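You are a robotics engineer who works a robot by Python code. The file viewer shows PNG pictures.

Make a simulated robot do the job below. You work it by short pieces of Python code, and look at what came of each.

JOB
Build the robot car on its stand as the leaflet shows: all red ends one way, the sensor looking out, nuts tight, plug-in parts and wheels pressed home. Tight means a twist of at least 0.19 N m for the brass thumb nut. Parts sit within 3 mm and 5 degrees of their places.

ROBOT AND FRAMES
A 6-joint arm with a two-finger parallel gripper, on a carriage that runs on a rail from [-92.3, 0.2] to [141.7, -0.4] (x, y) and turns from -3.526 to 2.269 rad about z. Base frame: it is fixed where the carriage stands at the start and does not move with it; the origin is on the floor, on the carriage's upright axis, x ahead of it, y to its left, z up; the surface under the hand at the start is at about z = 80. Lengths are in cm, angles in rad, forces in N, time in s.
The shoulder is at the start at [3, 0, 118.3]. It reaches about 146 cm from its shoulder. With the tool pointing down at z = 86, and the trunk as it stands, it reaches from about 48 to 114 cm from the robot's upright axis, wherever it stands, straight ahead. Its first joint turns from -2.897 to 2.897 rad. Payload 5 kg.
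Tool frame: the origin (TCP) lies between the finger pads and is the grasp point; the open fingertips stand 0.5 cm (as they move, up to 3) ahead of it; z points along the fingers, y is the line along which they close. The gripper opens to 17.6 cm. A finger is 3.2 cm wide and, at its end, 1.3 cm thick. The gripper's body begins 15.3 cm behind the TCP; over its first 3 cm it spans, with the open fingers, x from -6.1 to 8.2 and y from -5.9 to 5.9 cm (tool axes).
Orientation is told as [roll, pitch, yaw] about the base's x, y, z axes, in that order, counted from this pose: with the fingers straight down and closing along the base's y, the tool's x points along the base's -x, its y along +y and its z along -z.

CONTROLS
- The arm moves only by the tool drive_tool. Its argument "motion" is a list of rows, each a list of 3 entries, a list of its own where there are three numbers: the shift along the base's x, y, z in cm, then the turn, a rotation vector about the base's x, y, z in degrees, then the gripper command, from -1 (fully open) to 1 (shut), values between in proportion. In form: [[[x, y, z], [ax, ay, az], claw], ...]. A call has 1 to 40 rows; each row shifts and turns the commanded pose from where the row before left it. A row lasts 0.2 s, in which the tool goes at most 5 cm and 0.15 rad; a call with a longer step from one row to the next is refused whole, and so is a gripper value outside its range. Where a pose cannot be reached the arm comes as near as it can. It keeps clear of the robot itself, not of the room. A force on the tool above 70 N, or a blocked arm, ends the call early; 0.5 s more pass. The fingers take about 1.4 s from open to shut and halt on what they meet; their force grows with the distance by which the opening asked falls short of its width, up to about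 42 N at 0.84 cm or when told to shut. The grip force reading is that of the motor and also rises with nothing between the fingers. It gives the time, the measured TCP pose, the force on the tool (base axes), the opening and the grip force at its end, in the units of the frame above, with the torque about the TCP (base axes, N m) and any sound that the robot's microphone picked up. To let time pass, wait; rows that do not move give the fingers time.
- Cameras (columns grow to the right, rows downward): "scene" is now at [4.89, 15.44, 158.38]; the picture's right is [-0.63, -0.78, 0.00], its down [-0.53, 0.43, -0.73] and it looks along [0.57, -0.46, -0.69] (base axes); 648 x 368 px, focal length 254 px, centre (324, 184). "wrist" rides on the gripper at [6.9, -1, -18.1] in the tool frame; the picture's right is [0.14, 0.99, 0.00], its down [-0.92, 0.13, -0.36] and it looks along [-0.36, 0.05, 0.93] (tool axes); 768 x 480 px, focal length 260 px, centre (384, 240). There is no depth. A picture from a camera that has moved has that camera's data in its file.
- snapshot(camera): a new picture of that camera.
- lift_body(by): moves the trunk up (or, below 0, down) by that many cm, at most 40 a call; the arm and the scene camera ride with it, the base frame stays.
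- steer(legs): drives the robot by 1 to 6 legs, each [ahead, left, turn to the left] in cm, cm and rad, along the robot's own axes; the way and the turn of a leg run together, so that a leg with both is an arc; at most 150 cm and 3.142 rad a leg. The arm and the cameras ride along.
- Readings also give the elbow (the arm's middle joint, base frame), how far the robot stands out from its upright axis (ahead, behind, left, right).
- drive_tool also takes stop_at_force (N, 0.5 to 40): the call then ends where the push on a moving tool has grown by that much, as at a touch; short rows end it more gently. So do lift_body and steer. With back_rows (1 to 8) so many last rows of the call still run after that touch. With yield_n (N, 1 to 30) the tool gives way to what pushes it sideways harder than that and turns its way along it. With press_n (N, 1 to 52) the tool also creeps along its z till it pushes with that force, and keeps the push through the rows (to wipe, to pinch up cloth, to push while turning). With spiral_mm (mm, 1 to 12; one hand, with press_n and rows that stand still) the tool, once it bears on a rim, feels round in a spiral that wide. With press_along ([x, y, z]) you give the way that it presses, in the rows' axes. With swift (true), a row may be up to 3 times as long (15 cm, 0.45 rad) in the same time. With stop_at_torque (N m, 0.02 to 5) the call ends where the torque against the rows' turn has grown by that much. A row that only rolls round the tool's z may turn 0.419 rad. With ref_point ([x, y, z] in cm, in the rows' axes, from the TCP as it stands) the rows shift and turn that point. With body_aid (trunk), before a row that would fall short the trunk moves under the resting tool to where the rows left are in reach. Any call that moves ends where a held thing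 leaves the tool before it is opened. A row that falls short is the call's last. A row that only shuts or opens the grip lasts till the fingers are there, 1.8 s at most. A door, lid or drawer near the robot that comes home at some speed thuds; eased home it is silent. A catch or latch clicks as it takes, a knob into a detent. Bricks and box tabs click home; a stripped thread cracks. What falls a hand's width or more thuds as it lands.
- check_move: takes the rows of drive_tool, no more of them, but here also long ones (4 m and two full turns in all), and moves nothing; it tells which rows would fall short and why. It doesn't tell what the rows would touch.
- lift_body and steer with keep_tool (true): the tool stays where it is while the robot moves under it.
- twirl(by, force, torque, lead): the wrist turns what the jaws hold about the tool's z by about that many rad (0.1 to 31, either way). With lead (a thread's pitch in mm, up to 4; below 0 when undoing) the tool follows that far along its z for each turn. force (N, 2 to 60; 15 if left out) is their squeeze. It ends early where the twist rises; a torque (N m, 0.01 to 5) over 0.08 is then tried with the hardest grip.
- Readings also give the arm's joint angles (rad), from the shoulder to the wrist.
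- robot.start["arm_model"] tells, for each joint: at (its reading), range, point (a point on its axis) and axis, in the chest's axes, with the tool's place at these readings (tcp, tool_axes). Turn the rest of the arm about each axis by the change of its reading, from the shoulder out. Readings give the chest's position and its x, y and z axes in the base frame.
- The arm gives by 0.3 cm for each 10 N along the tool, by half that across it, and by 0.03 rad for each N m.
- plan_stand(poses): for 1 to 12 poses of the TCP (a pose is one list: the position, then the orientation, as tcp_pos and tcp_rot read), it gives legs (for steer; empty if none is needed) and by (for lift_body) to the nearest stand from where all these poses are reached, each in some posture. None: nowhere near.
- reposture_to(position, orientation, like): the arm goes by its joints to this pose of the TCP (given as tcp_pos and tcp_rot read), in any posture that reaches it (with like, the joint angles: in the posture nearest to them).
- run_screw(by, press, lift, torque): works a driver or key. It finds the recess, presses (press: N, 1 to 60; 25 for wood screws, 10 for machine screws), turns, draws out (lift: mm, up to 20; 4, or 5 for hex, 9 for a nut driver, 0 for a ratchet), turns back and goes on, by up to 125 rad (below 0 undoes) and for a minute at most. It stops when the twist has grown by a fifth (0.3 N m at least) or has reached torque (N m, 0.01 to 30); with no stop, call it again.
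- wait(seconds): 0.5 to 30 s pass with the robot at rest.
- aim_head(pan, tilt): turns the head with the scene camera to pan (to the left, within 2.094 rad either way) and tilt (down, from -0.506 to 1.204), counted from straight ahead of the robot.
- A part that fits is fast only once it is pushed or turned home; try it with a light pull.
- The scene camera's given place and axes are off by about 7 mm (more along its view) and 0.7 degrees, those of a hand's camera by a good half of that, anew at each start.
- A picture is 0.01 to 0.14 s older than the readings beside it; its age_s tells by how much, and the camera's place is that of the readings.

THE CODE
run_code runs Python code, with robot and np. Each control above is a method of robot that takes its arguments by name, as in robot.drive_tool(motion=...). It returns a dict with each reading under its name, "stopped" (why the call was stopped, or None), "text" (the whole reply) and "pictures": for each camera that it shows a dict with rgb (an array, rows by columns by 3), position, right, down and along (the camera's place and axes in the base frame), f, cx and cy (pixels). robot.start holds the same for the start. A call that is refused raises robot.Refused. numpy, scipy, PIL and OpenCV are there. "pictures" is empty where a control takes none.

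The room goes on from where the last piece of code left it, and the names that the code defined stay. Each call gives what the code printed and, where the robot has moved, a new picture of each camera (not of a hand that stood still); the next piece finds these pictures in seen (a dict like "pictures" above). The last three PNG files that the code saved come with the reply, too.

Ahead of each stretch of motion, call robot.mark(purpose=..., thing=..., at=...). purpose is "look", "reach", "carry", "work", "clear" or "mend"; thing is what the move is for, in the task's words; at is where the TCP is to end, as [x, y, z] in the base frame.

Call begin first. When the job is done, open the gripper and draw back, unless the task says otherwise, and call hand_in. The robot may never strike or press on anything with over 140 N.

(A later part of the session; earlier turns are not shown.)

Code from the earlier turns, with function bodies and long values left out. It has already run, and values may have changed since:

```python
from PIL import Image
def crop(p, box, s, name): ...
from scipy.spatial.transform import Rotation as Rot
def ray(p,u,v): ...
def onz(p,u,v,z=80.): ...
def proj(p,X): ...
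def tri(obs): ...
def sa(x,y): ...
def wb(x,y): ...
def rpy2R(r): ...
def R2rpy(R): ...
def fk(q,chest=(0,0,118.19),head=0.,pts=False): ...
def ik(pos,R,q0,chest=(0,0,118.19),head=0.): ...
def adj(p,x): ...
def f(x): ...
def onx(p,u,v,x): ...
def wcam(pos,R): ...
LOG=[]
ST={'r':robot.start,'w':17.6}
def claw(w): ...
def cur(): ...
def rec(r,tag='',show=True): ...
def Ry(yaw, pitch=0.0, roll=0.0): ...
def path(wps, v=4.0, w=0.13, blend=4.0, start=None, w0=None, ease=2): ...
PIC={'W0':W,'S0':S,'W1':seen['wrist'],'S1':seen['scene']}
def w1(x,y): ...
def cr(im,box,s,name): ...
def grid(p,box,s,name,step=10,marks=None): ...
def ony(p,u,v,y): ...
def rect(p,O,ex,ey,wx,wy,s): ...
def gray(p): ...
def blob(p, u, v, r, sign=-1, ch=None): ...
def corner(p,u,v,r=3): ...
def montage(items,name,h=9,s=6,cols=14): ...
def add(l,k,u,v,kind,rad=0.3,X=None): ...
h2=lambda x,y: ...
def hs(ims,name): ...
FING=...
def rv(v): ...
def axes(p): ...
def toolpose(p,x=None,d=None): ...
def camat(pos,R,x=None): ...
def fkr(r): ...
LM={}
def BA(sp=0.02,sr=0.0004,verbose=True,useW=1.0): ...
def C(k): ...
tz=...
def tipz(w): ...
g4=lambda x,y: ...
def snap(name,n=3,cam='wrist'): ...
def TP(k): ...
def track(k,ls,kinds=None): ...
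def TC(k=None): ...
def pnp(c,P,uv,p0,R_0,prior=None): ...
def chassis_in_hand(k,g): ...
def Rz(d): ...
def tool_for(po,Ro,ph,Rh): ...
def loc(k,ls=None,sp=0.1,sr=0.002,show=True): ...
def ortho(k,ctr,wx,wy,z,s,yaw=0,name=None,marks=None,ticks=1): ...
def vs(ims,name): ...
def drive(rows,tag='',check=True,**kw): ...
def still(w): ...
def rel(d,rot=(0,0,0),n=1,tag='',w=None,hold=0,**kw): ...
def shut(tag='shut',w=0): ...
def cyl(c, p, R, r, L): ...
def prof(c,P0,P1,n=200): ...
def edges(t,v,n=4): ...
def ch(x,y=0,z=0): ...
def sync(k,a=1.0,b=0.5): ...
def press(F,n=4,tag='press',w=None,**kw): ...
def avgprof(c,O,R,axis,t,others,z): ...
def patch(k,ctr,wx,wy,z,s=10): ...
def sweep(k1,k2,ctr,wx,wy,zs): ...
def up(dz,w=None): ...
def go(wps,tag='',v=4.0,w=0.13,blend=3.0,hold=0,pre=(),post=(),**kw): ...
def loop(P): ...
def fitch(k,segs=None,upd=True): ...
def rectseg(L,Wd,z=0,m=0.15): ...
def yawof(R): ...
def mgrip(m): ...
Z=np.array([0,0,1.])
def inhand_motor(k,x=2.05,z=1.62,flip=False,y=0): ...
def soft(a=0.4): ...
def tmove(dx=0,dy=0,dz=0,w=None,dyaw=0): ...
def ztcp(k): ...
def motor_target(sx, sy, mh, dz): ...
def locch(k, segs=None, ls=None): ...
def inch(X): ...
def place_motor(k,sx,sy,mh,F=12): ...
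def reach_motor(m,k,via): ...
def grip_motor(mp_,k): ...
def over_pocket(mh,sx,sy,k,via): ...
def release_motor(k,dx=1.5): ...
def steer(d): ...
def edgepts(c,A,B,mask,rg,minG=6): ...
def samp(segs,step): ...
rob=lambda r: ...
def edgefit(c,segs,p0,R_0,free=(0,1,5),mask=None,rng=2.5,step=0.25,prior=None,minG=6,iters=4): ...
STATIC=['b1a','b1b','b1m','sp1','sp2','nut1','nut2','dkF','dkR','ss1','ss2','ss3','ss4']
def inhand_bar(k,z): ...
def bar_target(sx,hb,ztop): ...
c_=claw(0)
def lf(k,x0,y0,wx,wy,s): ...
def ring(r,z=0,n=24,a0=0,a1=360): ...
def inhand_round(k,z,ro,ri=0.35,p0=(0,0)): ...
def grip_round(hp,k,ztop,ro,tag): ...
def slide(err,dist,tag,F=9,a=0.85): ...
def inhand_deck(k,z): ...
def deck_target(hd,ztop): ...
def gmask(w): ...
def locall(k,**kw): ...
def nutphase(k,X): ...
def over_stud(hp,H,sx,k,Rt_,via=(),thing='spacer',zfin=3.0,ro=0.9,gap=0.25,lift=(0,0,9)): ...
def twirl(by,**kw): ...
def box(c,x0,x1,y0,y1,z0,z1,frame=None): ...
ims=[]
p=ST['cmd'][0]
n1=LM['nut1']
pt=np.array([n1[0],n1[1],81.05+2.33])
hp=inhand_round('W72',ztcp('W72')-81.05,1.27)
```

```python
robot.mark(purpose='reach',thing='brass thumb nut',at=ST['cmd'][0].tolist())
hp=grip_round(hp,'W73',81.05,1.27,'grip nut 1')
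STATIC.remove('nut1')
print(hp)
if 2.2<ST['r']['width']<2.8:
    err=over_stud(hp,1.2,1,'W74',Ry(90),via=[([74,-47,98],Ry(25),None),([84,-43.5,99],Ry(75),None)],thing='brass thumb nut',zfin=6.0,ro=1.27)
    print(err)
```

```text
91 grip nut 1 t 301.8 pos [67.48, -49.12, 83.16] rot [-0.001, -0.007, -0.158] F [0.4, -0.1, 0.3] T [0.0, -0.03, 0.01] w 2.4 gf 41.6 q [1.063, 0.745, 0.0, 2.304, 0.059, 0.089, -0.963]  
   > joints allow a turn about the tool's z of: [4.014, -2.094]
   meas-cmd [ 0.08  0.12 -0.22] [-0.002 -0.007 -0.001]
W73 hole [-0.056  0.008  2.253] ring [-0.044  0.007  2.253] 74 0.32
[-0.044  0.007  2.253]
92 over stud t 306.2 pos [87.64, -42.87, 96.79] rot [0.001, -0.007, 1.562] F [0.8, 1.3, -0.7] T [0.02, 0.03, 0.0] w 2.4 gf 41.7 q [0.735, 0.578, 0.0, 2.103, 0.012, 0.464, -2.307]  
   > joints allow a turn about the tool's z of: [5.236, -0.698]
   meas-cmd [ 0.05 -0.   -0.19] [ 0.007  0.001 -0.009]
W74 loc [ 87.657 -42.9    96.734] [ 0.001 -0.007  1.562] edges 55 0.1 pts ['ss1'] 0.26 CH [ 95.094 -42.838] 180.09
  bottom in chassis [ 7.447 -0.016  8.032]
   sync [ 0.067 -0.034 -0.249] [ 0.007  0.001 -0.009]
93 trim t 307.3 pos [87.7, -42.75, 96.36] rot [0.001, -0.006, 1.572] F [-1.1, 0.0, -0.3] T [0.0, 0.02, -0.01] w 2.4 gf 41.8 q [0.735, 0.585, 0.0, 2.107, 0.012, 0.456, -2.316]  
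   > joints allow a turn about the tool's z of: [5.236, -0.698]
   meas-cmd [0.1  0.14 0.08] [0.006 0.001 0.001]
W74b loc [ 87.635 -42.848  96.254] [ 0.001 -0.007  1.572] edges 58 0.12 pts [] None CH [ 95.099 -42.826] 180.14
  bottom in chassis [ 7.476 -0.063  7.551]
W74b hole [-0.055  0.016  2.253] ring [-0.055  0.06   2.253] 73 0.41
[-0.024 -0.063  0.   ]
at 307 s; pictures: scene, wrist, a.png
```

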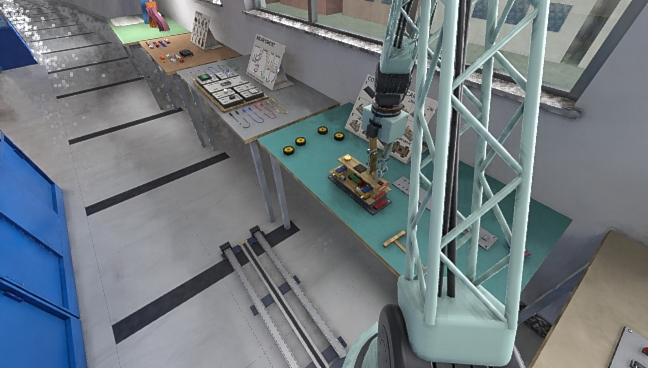

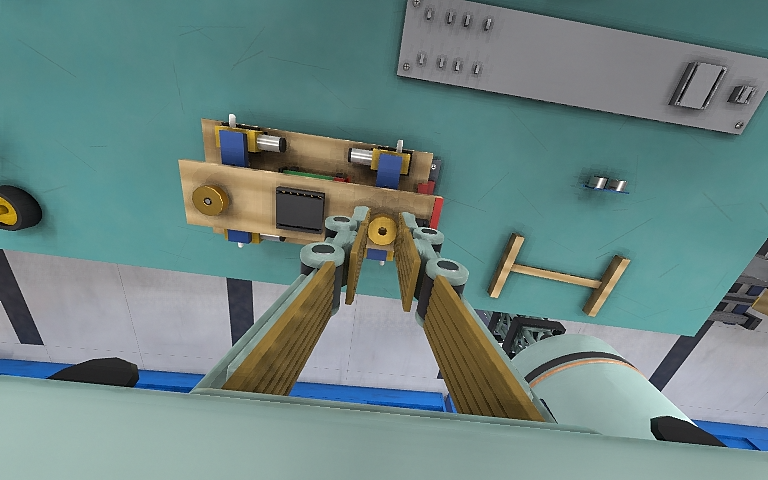

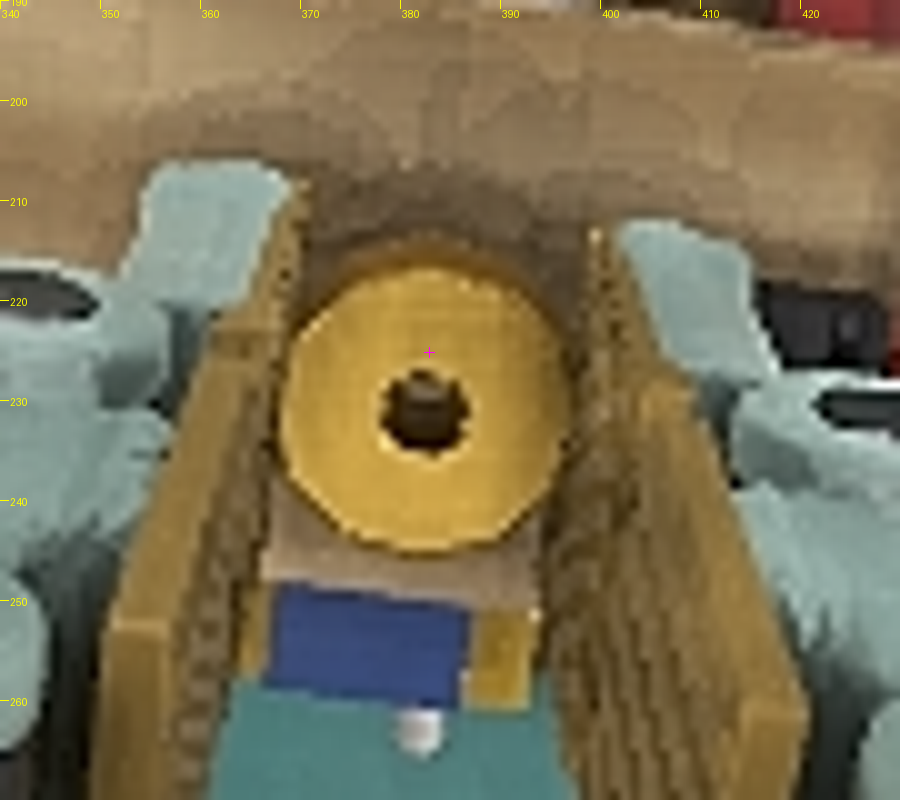

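```python
robot.mark(purpose='carry',thing='brass thumb nut',at=(ST['cmd'][0]+[0,0,-1.1]).tolist())
rows=[[[0.8*err[0],0.8*err[1],-0.05],[0,0,0],c_]]+[[[0,0,-0.2],[0,0,0],c_]]*8
r=drive(rows,'set nut',stop_at_force=4,yield_n=3)
snap('W75');pos,R=locall('W75');bot=hp+[0,0,1.2];print(inch(pos+R@bot));print(inhand_round('W75',hp[2],1.27))
grid(PIC['W75'],(340,190,430,270),10,'a.png',marks=[proj(C('W75'),ch(7.5,0,7.33))])
```

```text
94 set nut t 309.5 pos [87.59, -42.79, 95.26] rot [0.001, -0.006, 1.572] F [-0.5, 0.0, -0.3] T [0.01, -0.02, 0.0] w 2.4 gf 41.0 q [0.735, 0.6, 0.0, 2.11, 0.014, 0.435, -2.32] STOP stopped in row 9: the force on the tool changed by as much as was asked; the commanded pose now lies on the row's line, as far along as the tool got
   > joints allow a turn about the tool's z of: [5.236, -0.698]
   > stopped in row 9: the force on the tool changed by as much as was asked; the commanded pose now lies on the row's line, as far along as the tool got
   meas-cmd [0.01 0.15 0.  ] [0.006 0.001 0.001]
W75 loc [ 87.617 -42.854  95.11 ] [ 0.001 -0.007  1.571] edges 55 0.1 pts ['ss1'] 0.22 CH [ 95.103 -42.8  ] 180.15
[ 7.495 -0.033  6.407]
W75 hole [-0.137  0.036  2.253] ring [-0.063  0.067  2.253] 71 0.29
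[-0.063  0.067  2.253]
at 309 s; pictures: scene, wrist, a.png
```

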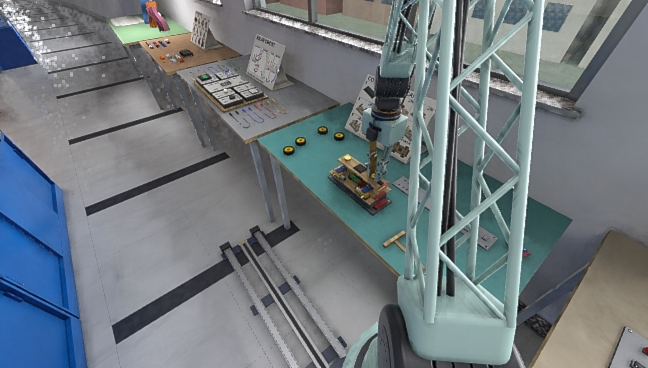

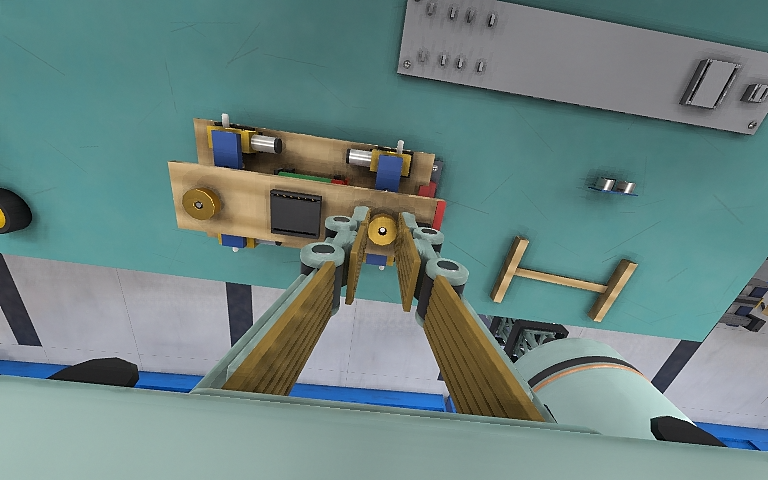

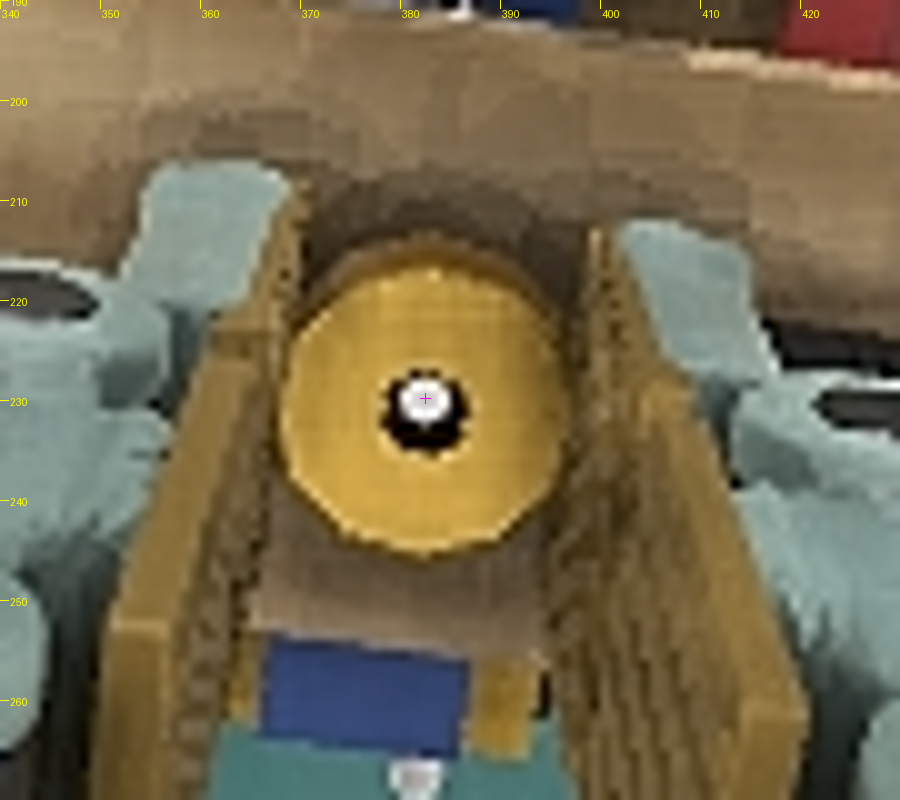

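```python
robot.mark(purpose='work',thing='brass thumb nut',at=(ST['cmd'][0]+[0,0,-0.3]).tolist())
r=drive([[[0,0,0],[0,0,-18],c_]]*15,'turn',press_n=3,stop_at_torque=0.15)
snap('W76');pos,R=locall('W76');h_=inhand_round('W76',hp[2],1.27);print(inch(pos+R@(h_+[0,0,1.2])), 'tips',inch(pos)[2]-tipz(2.4))
grid(PIC['W76'],(340,190,430,270),10,'a.png',marks=[proj(C('W76'),ch(7.5,0,7.33))])
```

```text
95 turn t 315.6 pos [87.59, -42.97, 95.18] rot [-0.004, -0.005, 3.137] F [0.5, 1.2, 2.3] T [-0.01, 0.05, -0.02] w 2.4 gf 40.7 q [0.731, 0.604, 0.0, 2.108, -0.003, 0.44, 2.419]  
   > joints allow a turn about the tool's z of: [0.524, -5.411]
   meas-cmd [ 0.01 -0.03 -0.08] [ 0.004  0.005 -0.005]
W76 loc [ 87.575 -42.803  95.063] [-0.005 -0.007  3.138] edges 37 0.1 pts [] None CH [ 95.103 -42.812] 180.13
W76 hole [-0.144  0.042  2.253] ring [-0.065  0.018  2.253] 78 0.35
[ 7.618 -0.026  6.36 ] tips 7.008635447056246
at 316 s; pictures: scene, wrist, a.png
```

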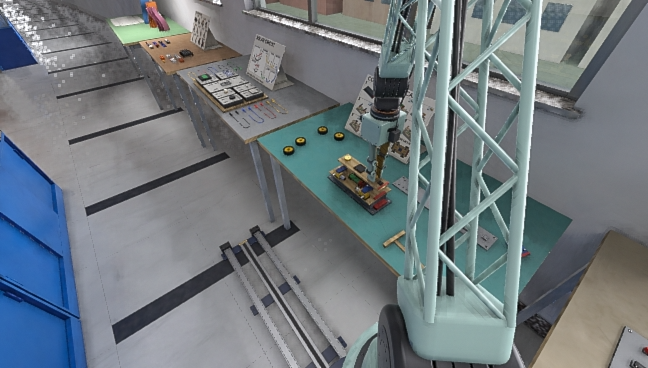

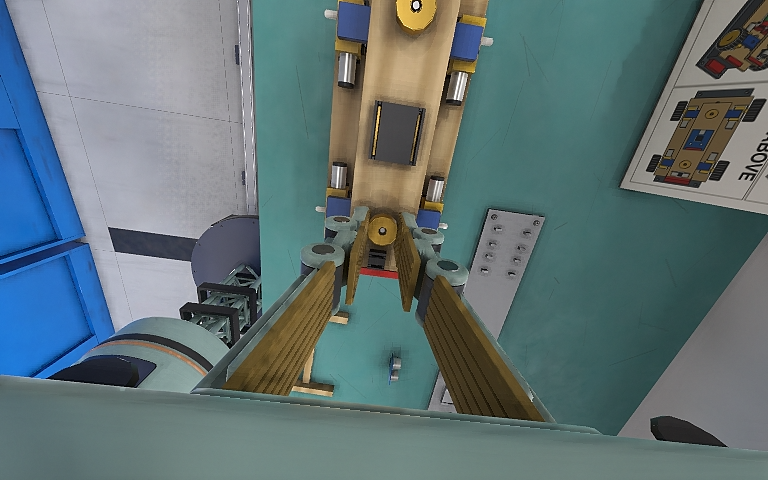

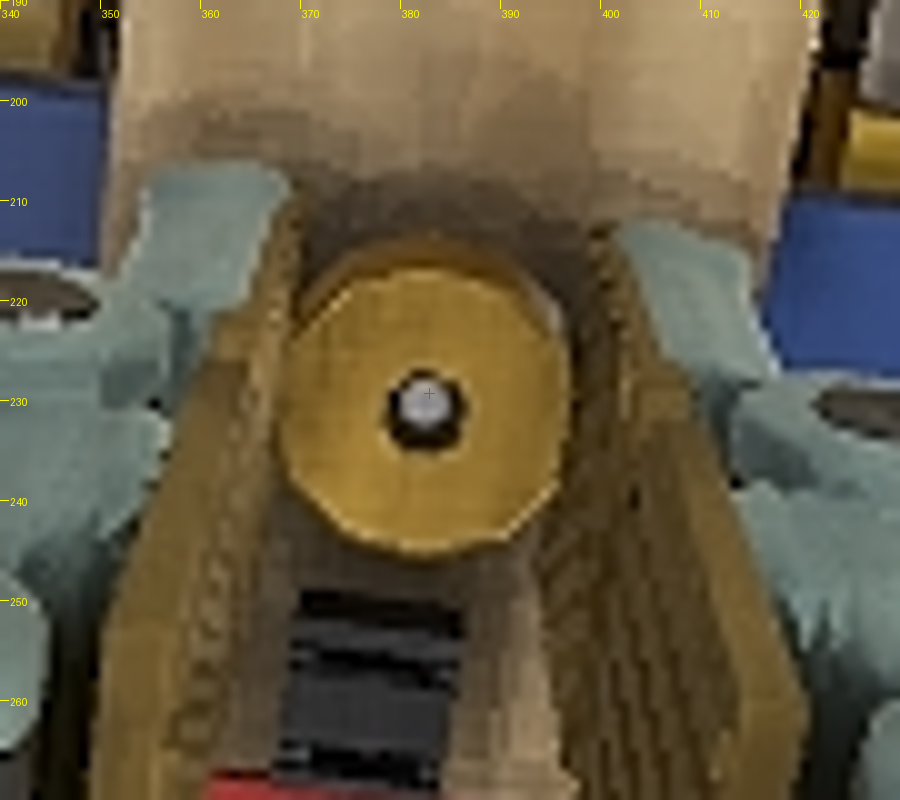

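```python
print(LOG[87]['r']['text'][-300:])
robot.mark(purpose='work',thing='brass thumb nut',at=(ST['cmd'][0]+[0,0,-0.2]).tolist())
r=twirl(28,force=15,torque=0.28,lead=0.3)
snap('W77');pos,R=locall('W77');print('tips',inch(pos)[2]-tipz(3.84))
grid(PIC['W77'],(330,180,440,280),9,'a.png',marks=[proj(C('W77'),ch(7.5,0,7.33))]+[proj(C('W77'),np.array([ch(7.5+1.25*np.cos(a),1.25*np.sin(a),7.2) for a in np.linspace(0,6.283,25)]))])
```

```text
1]
trunk travel left (down, up): [-15.0, 20.0]
robot x, y, heading: [36.9, 0.01, 0.0]
stands out: [127.8, 152.3, 35.0, 49.5]
chest position: [37.08, -0.07, 118.31]
chest axes: [[1.0, 0.0012, 0.0], [-0.0012, 1.0, 0.0], [0.0, 0.0, 1.0]]
head pan, tilt: [-0.679, 0.756]
fingers rolled: 12.601
strokes: 6
96 twirl t 380.0 pos [87.72, -42.71, 95.13] rot [-0.008, -0.006, 2.947] F [-0.5, -0.5, -0.4] T [-0.01, 0.0, -0.01] w 3.66 gf 0.0 q [0.731, 0.602, 0.0, 2.108, 0.005, 0.44, 2.601]  
   > mean force: [-0.17, 0.12, 0.06]
   > fingers rolled: 6.231
   > strokes: 9
W77 loc [ 87.684 -42.756  95.122] [-0.007 -0.006  2.948] edges 35 0.11 pts [] None CH [ 95.103 -42.806] 180.11
tips 6.975595942760707
at 380 s; pictures: scene, wrist, a.png
```

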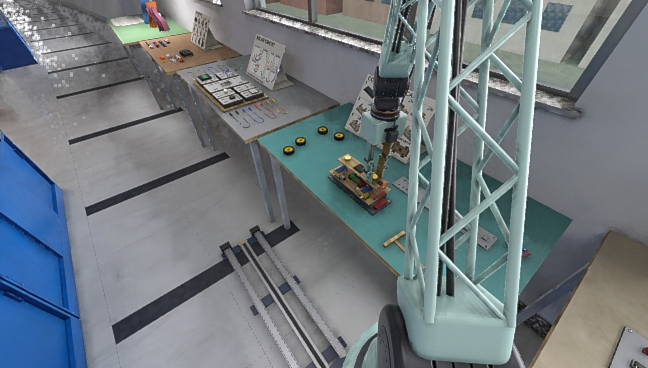

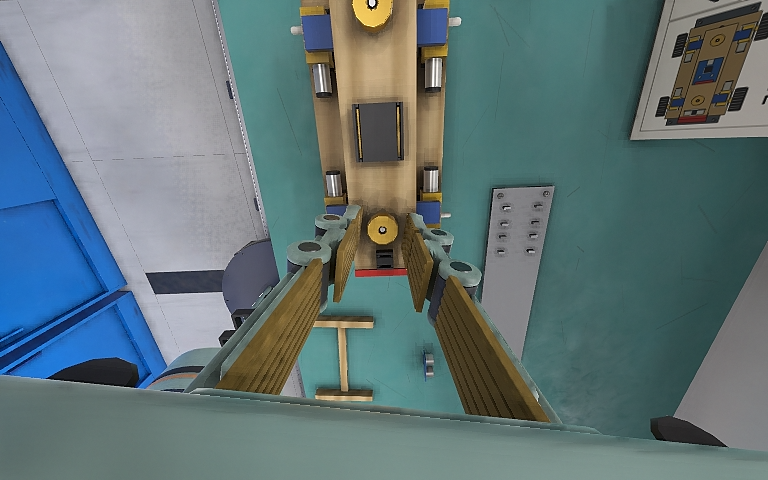

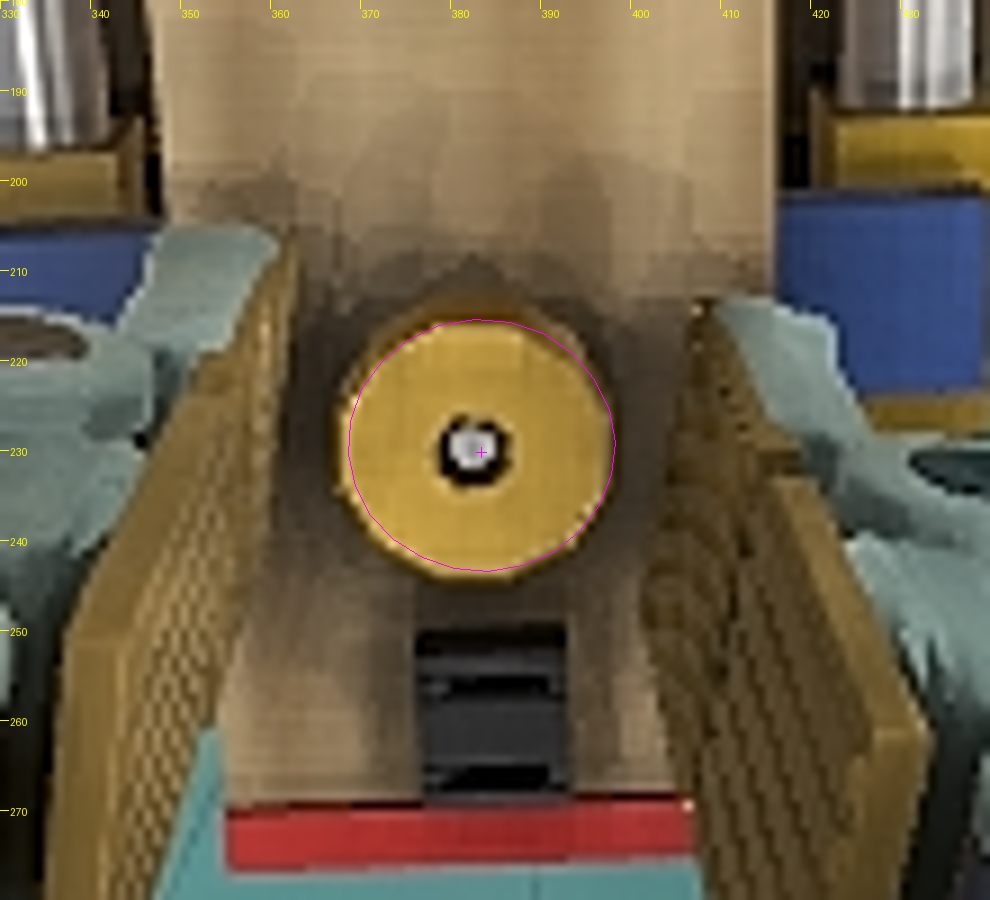

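```python
locall('W71')
ims=[]
for k in ['W69','W70','W71','W77']:
    if k not in PIC: continue
    c=C(k);u,v=proj(c,ch(10.85,0,6.3));u=int(u);v=int(v)
    print(k,inch(c['position']))
    ims.append((grid(PIC[k],(u-25,v-25,u+25,v+25),9,None,step=5),grid(PIC[k],(u-25,v-25,u+25,v+25),9,None,step=5,marks=box(c,10.0,11.7,-.75,.75,5.97,6.67))))
hs([i[0] for i in ims],'a.png');hs([i[1] for i in ims],'b.png')
print(tz.x, FING if len(str(FING))<1500 else 'long')
```

```text
W71 loc [102.577 -42.809  94.437] [ 0.001 -0.005 -1.918] edges 69 0.1 pts ['ss4'] 0.16 CH [ 95.086 -42.795] 180.16
W69 [-0.363  0.551 27.429]
W70 [-9.107 -6.994 27.208]
W71 [-9.109 -7.021 27.213]
W77 [ 0.19   0.602 27.896]
[-5.945  8.874  2.684] [(17.6, [(264.7, 201.3), (265.6, 242.0), (500.3, 235.2), (488.2, 271.8)]), (8.96, [(330.3, 202.5), (327.7, 239.0), (438.9, 217.9), (430.9, 253.0)]), (15.6, [(282.4, 200.8), (282.4, 240.0), (484.0, 229.3), (473.3, 265.5)]), (0.0, [(385.3, 211.2)])]
at 380 s; pictures: a.png, b.png
```

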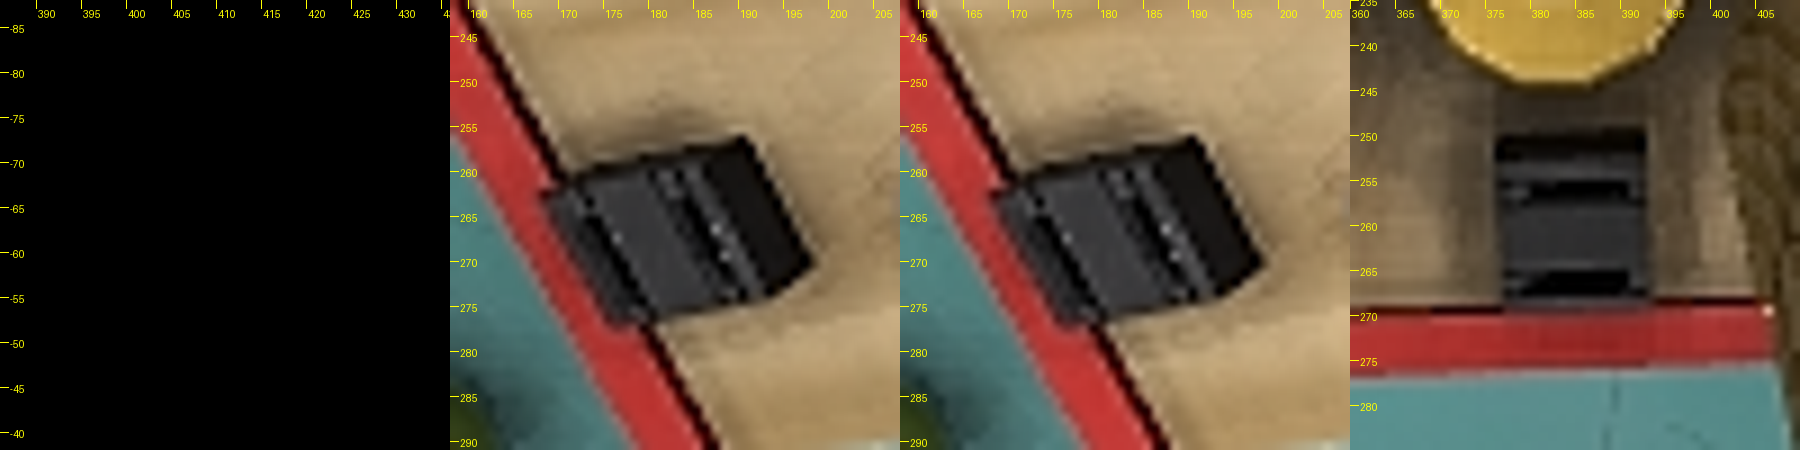

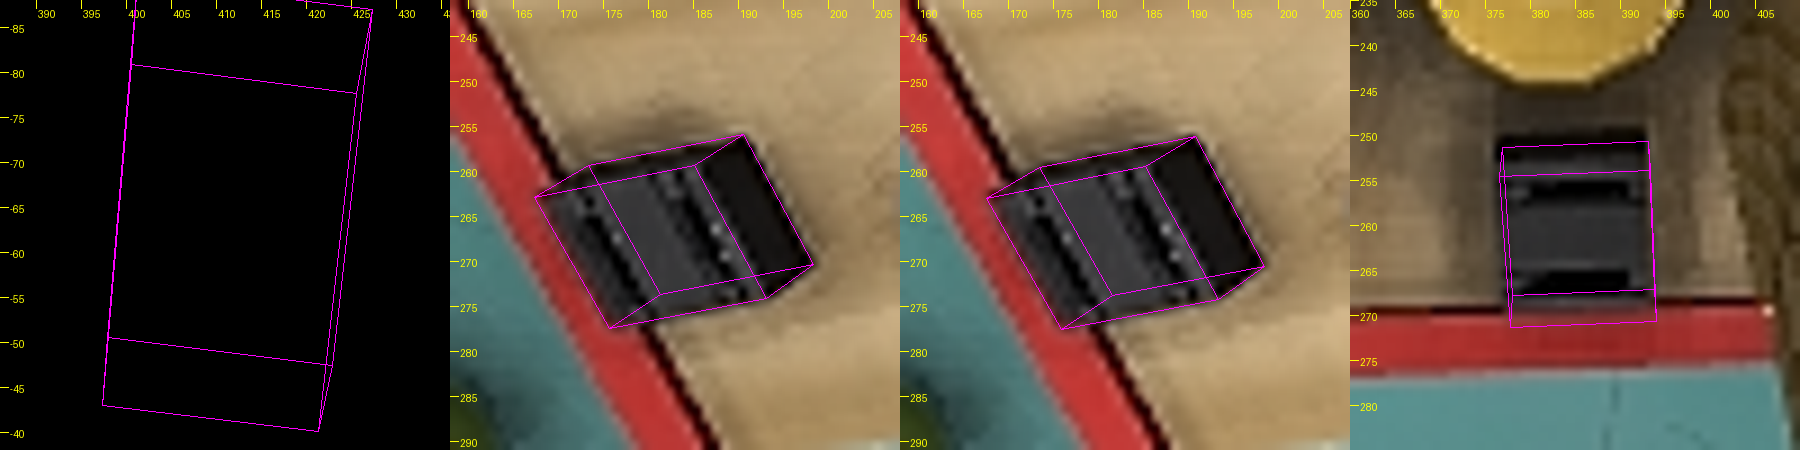

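```python
def stroke_back(k0,k1,ztop,ztip,ang=300):
    pos,R=TP(k0);h=inhand_round(k0,inch(pos)[2]-ztop,1.27);ph=nutphase(k0,h)[0];ph=(ph+15)%30-15
    dz=ztip+tipz(2.4)-inch(pos)[2];d=R@np.array([h[0],h[1],0])
    a=ang-ph  # tool-frame angles run against the base's
    n=int(np.ceil(abs(a)/23));co=claw(3.7)
    print('phase',ph,'dz',round(dz,2),'d',d.round(2))
    rows=([still(3.7)] if ST['w']<3 else [])+[[[0.7*d[0],0.7*d[1],0.4],[0,0,0],co]]+[[[0,0,0],[0,0,a/n],co]]*n+[[[0,0,dz-0.4],[0,0,0],co]]
    r=drive(rows,'back stroke')
    snap(k1);pos,R=locall(k1);h=inhand_round(k1,inch(pos)[2]-ztop,1.27);print('tips(closed)',inch(pos)[2]-tipz(2.4),'phase',nutphase(k1,h)[0]);return h
robot.mark(purpose='work',thing='brass thumb nut',at=(ST['cmd'][0]+[0,0,-0.2]).tolist())
h=stroke_back('W77','W78',7.44,7.0)
grid(PIC['W78'],(330,180,440,280),9,'a.png',marks=[proj(C('W78'),ch(7.5,0,7.33))])
```

```text
W77 hole [-0.067  0.028  2.432] ring [-0.026  0.039  2.432] 78 0.2
phase -7.799999999999997 dz -0.07 d [-0.03 -0.03 -0.  ]
97 back stroke t 384.2 pos [87.61, -42.78, 95.19] rot [0.001, -0.013, 2.045] F [0.7, -1.0, 1.2] T [0.13, 0.1, 0.03] w 3.66 gf 0.1 q [0.733, 0.602, 0.0, 2.107, 0.012, 0.445, -2.789]  
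   > joints allow a turn about the tool's z of: [5.76, -0.175]
   meas-cmd [-0.09 -0.05  0.13] [0.011 0.007 0.009]
W78 loc [ 87.634 -42.81   95.116] [ 0.    -0.013  2.047] edges 68 0.15 pts [] None CH [ 95.084 -42.795] 180.05
W78 hole [-0.148  0.011  2.426] ring [-0.055 -0.004  2.426] 77 0.37
tips(closed) 7.06178877174041 phase 30.0
at 384 s; pictures: scene, wrist, a.png
```

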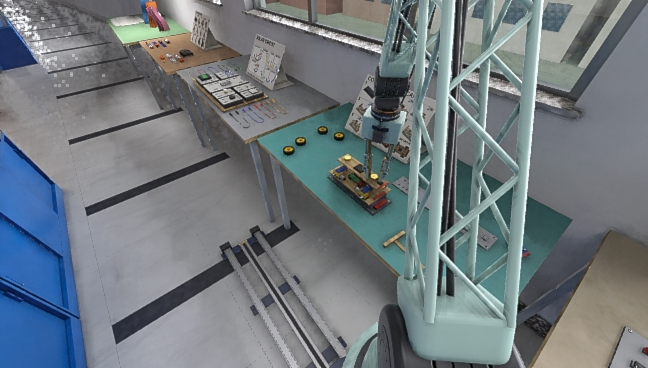

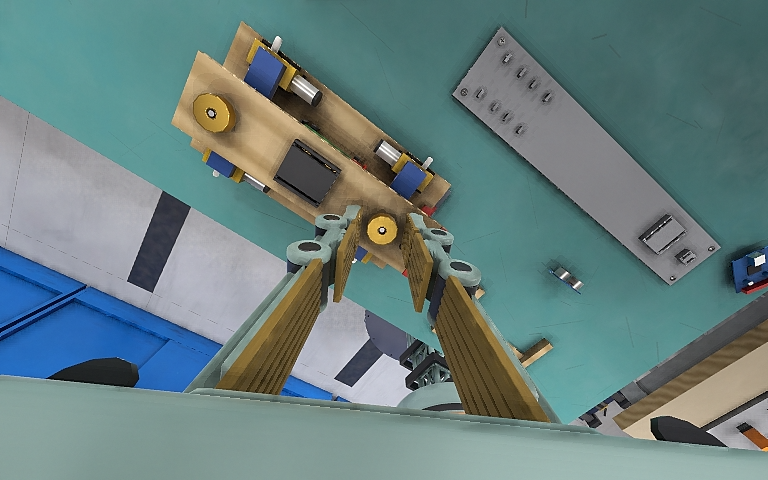

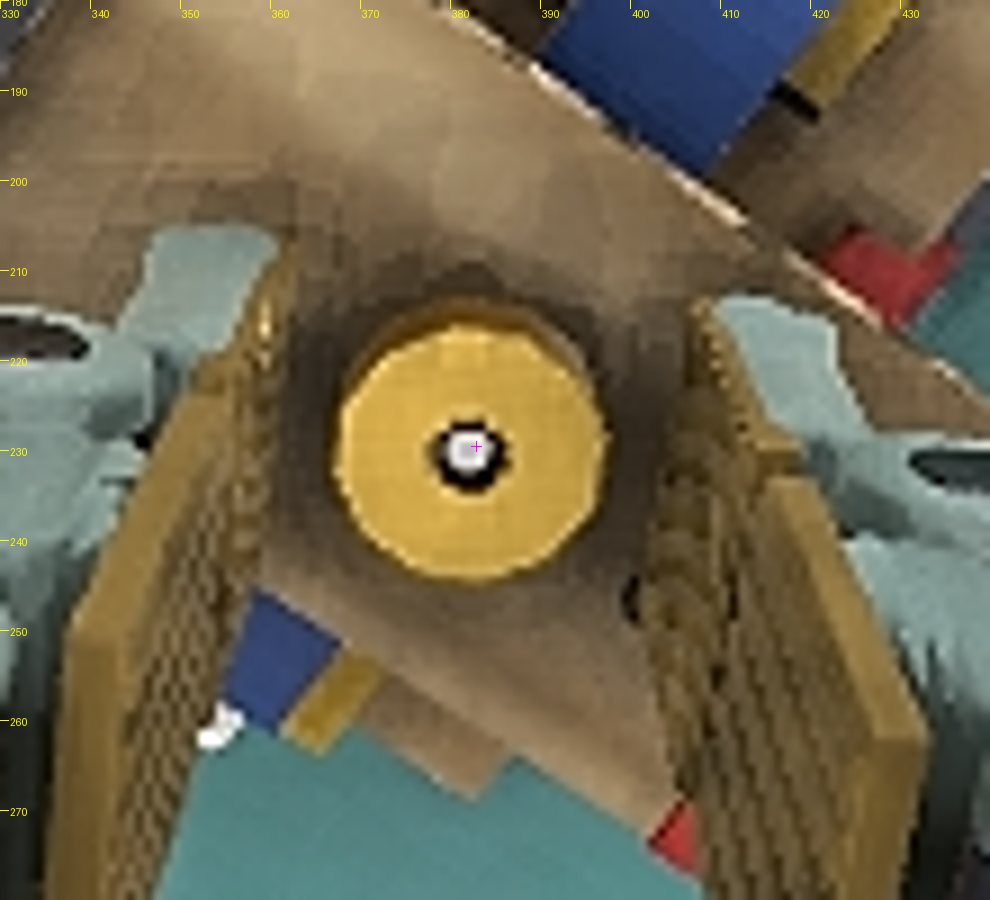

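```python
pos,R=TP('W78');yw=np.degrees(R2rpy(R)[2]);d=np.degrees(Rot.from_matrix(Ry(yw)@R.T).as_rotvec())*0.6
r=drive([[[0,0,-0.07],d.tolist(),claw(3.0)],still(0)],'grip')
ST['cmd']=(ST['cmd'][0],Ry(yw))
if 2.2<r['width']<2.7:
    r=drive([[[0,0,0],[0,0,-20],c_]]*15,'turn',stop_at_torque=0.1)
snap('W79');pos,R=locall('W79');h_=inhand_round('W79',inch(pos)[2]-7.36,1.27);print('tips',inch(pos)[2]-tipz(2.4))
grid(PIC['W79'],(330,180,440,280),9,'a.png',marks=[proj(C('W79'),ch(7.5,0,7.33))])
```

```text
98 grip t 385.0 pos [87.59, -42.78, 95.15] rot [-0.002, 0.002, 2.044] F [1.0, 0.0, 5.1] T [-0.03, 0.06, 0.02] w 2.58 gf 42.0 q [0.731, 0.599, 0.0, 2.117, 0.003, 0.424, -2.78]  
   > joints allow a turn about the tool's z of: [5.76, -0.175]
   meas-cmd [-0.11 -0.05  0.16] [0.006 0.001 0.008]
99 turn t 386.6 pos [87.54, -42.68, 95.08] rot [-0.003, 0.003, 1.158] F [-0.6, -1.2, 0.2] T [-0.03, 0.03, -0.05] w 2.58 gf 41.7 q [0.73, 0.599, 0.0, 2.121, -0.005, 0.419, -1.883] STOP stopped in row 3: the torque grew by the amount asked; the commanded pose is now the measured one
   > joints allow a turn about the tool's z of: [4.887, -1.047]
   > stopped in row 3: the torque grew by the amount asked; the commanded pose is now the measured one
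   meas-cmd [-0.16  0.05  0.09] [-0.004 -0.001  0.158]
W79 loc [ 87.561 -42.816  95.061] [-0.002  0.003  1.159] edges 55 0.11 pts ['ss1'] 0.08 CH [ 95.071 -42.788] 180.0
W79 hole [-0.184  0.032  2.451] ring [-0.109  0.038  2.451] 81 0.42
tips 7.00728596637731
at 387 s; pictures: scene, wrist, a.png
```

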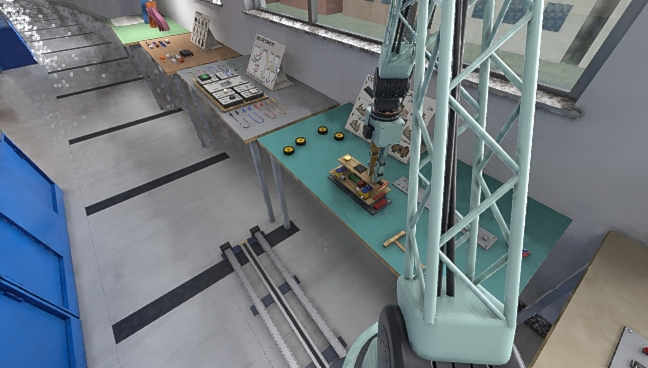

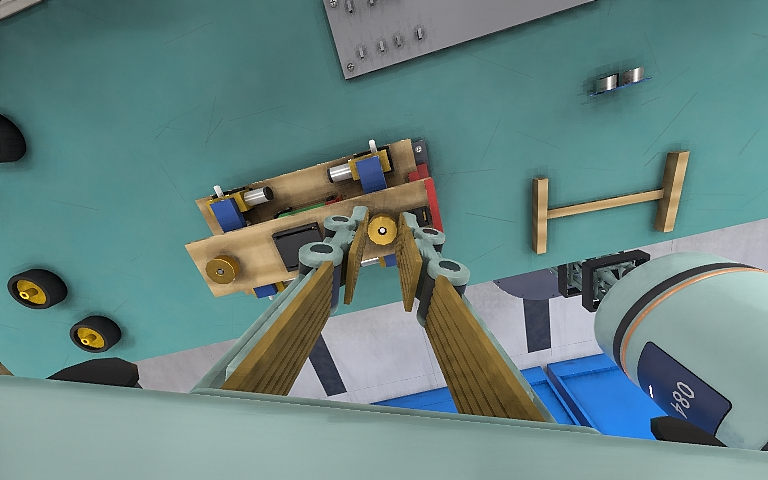

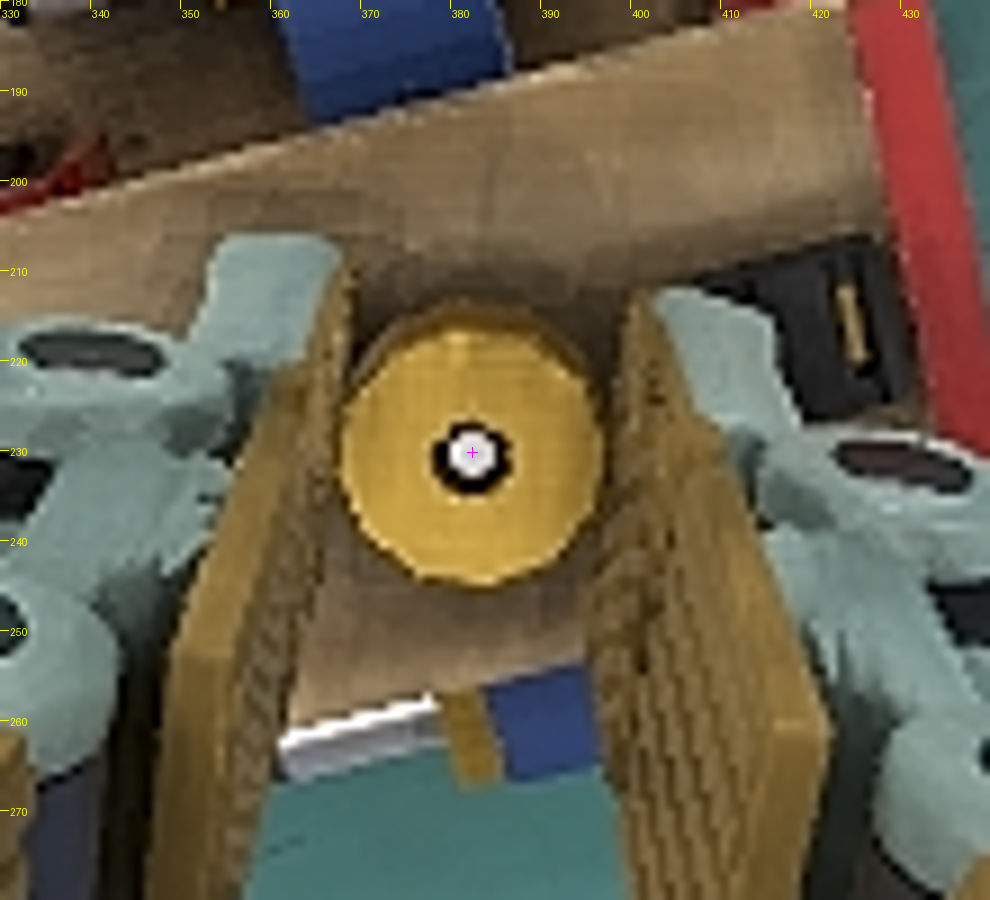

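```python
soft(1.0);ST['cmd']=(TP('W79')[0],Ry(np.degrees(ST['r']['tcp_rot'][2])))
def turn_rows(total,step=16):
    v=[4,8,12];n=int((total-24-12)/step);v+= [ (total-24-12)/n ]*n+[8,4]
    return [[[0,0,0],[0,0,-float(a)],c_] for a in v]
r=drive(turn_rows(258),'turn',stop_at_torque=0.14)
snap('W80');pos,R=locall('W80');h_=inhand_round('W80',inch(pos)[2]-7.36,1.27);print('tips',inch(pos)[2]-tipz(2.5),nutphase('W80',h_))
grid(PIC['W80'],(330,180,440,280),9,'a.png',marks=[proj(C('W80'),ch(7.5,0,7.33))])
```

```text
100 turn t 390.0 pos [87.54, -42.73, 95.07] rot [-0.006, 0.008, -0.693] F [-0.7, 0.6, 0.1] T [-0.05, 0.14, 0.03] w 2.58 gf 41.4 q [0.728, 0.602, 0.0, 2.112, -0.017, 0.436, -0.016] STOP stopped in row 10: the torque grew by the amount asked; the commanded pose is now the measured one
   > joints allow a turn about the tool's z of: [2.967, -2.967]
   > stopped in row 10: the torque grew by the amount asked; the commanded pose is now the measured one
   meas-cmd [-0.02  0.09  0.01] [0.004 0.009 0.654]
W80 loc [ 87.529 -42.804  95.088] [-0.007  0.008 -0.695] edges 48 0.1 pts ['ss1', 'ss2'] 0.32 CH [ 95.054 -42.809] 180.08
W80 hole [-0.095  0.014  2.478] ring [-0.108  0.     2.478] 62 0.26
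tips 7.025119406016062 (np.float64(28.4), array([ 1.264,  0.001,  0.021, -0.016,  0.005]))
at 390 s; pictures: scene, wrist, a.png
```

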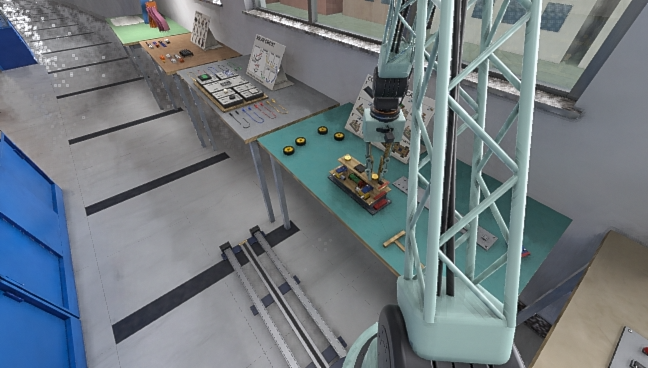

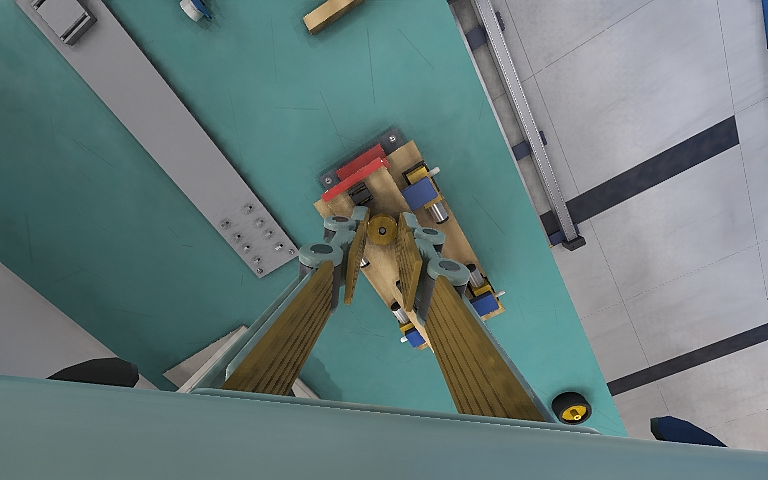

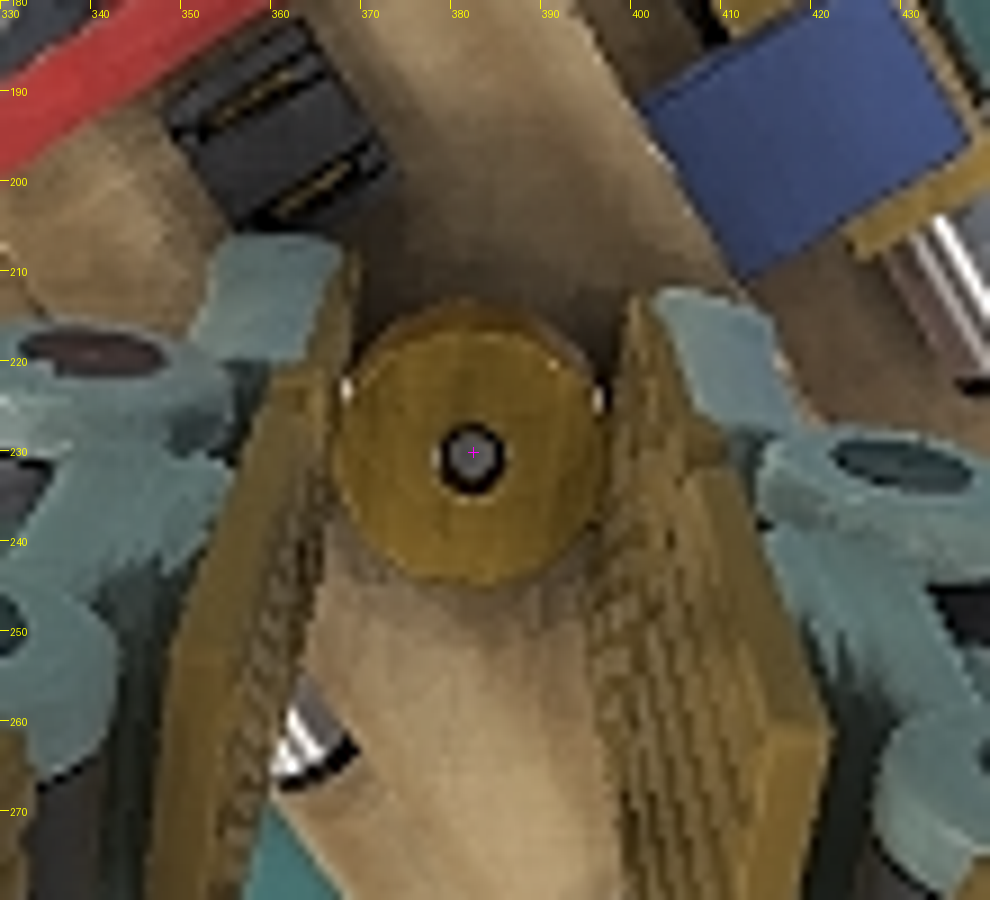

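```python
pos,R=TP('W80');ST['cmd']=(pos,R)
co=claw(3.5);cl=claw(2.15)
def rot_to(Rt): return np.degrees(Rot.from_matrix(Rt@ST['cmd'][1].T).as_rotvec())
tgt=np.array([*( (pos+R@h_)[:2] ),pos[2]-0.3]);print(tgt,ch(7.5,0,0))
robot.mark(purpose='work',thing='brass thumb nut',at=tgt.tolist())
d=tgt-pos
rows=[still(3.5),[[0.6*d[0],0.6*d[1],0],rot_to(Ry(-32)).tolist(),co],[[0,0,0],[0,0,23],co],[[0,0,0],[0,0,23],co],[[0,0,d[2]],[0,0,7.8],co]]
r=drive(rows,'back')
snap('W81');pos,R=locall('W81');h_=inhand_round('W81',inch(pos)[2]-7.40,1.27);print(nutphase('W81',h_))
grid(PIC['W81'],(330,180,440,280),9,'a.png',marks=[proj(C('W81'),ch(7.5,0,7.33))])
```

```text
[ 87.586 -42.873  94.788] [ 87.554 -42.819  85.25 ]
101 back t 391.8 pos [87.61, -42.75, 94.7] rot [0.006, -0.003, 0.384] F [0.2, 0.8, -0.1] T [0.03, -0.01, 0.01] w 3.51 gf 0.2 q [0.735, 0.606, 0.0, 2.114, 0.012, 0.426, -1.131]  
   > joints allow a turn about the tool's z of: [4.014, -1.92]
   meas-cmd [ 0.05  0.1  -0.09] [ 0.007 -0.001  0.004]
W81 loc [ 87.522 -42.877  94.688] [ 0.006 -0.002  0.385] edges 44 0.09 pts ['ss1', 'ss2'] 0.27 CH [ 95.048 -42.819] 180.1
W81 hole [-0.066  0.028  2.038] ring [-0.086  0.013  2.038] 75 0.47
(np.float64(2.1), array([ 1.218,  0.019,  0.012, -0.015, -0.007]))
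at 392 s; pictures: scene, wrist, a.png
```

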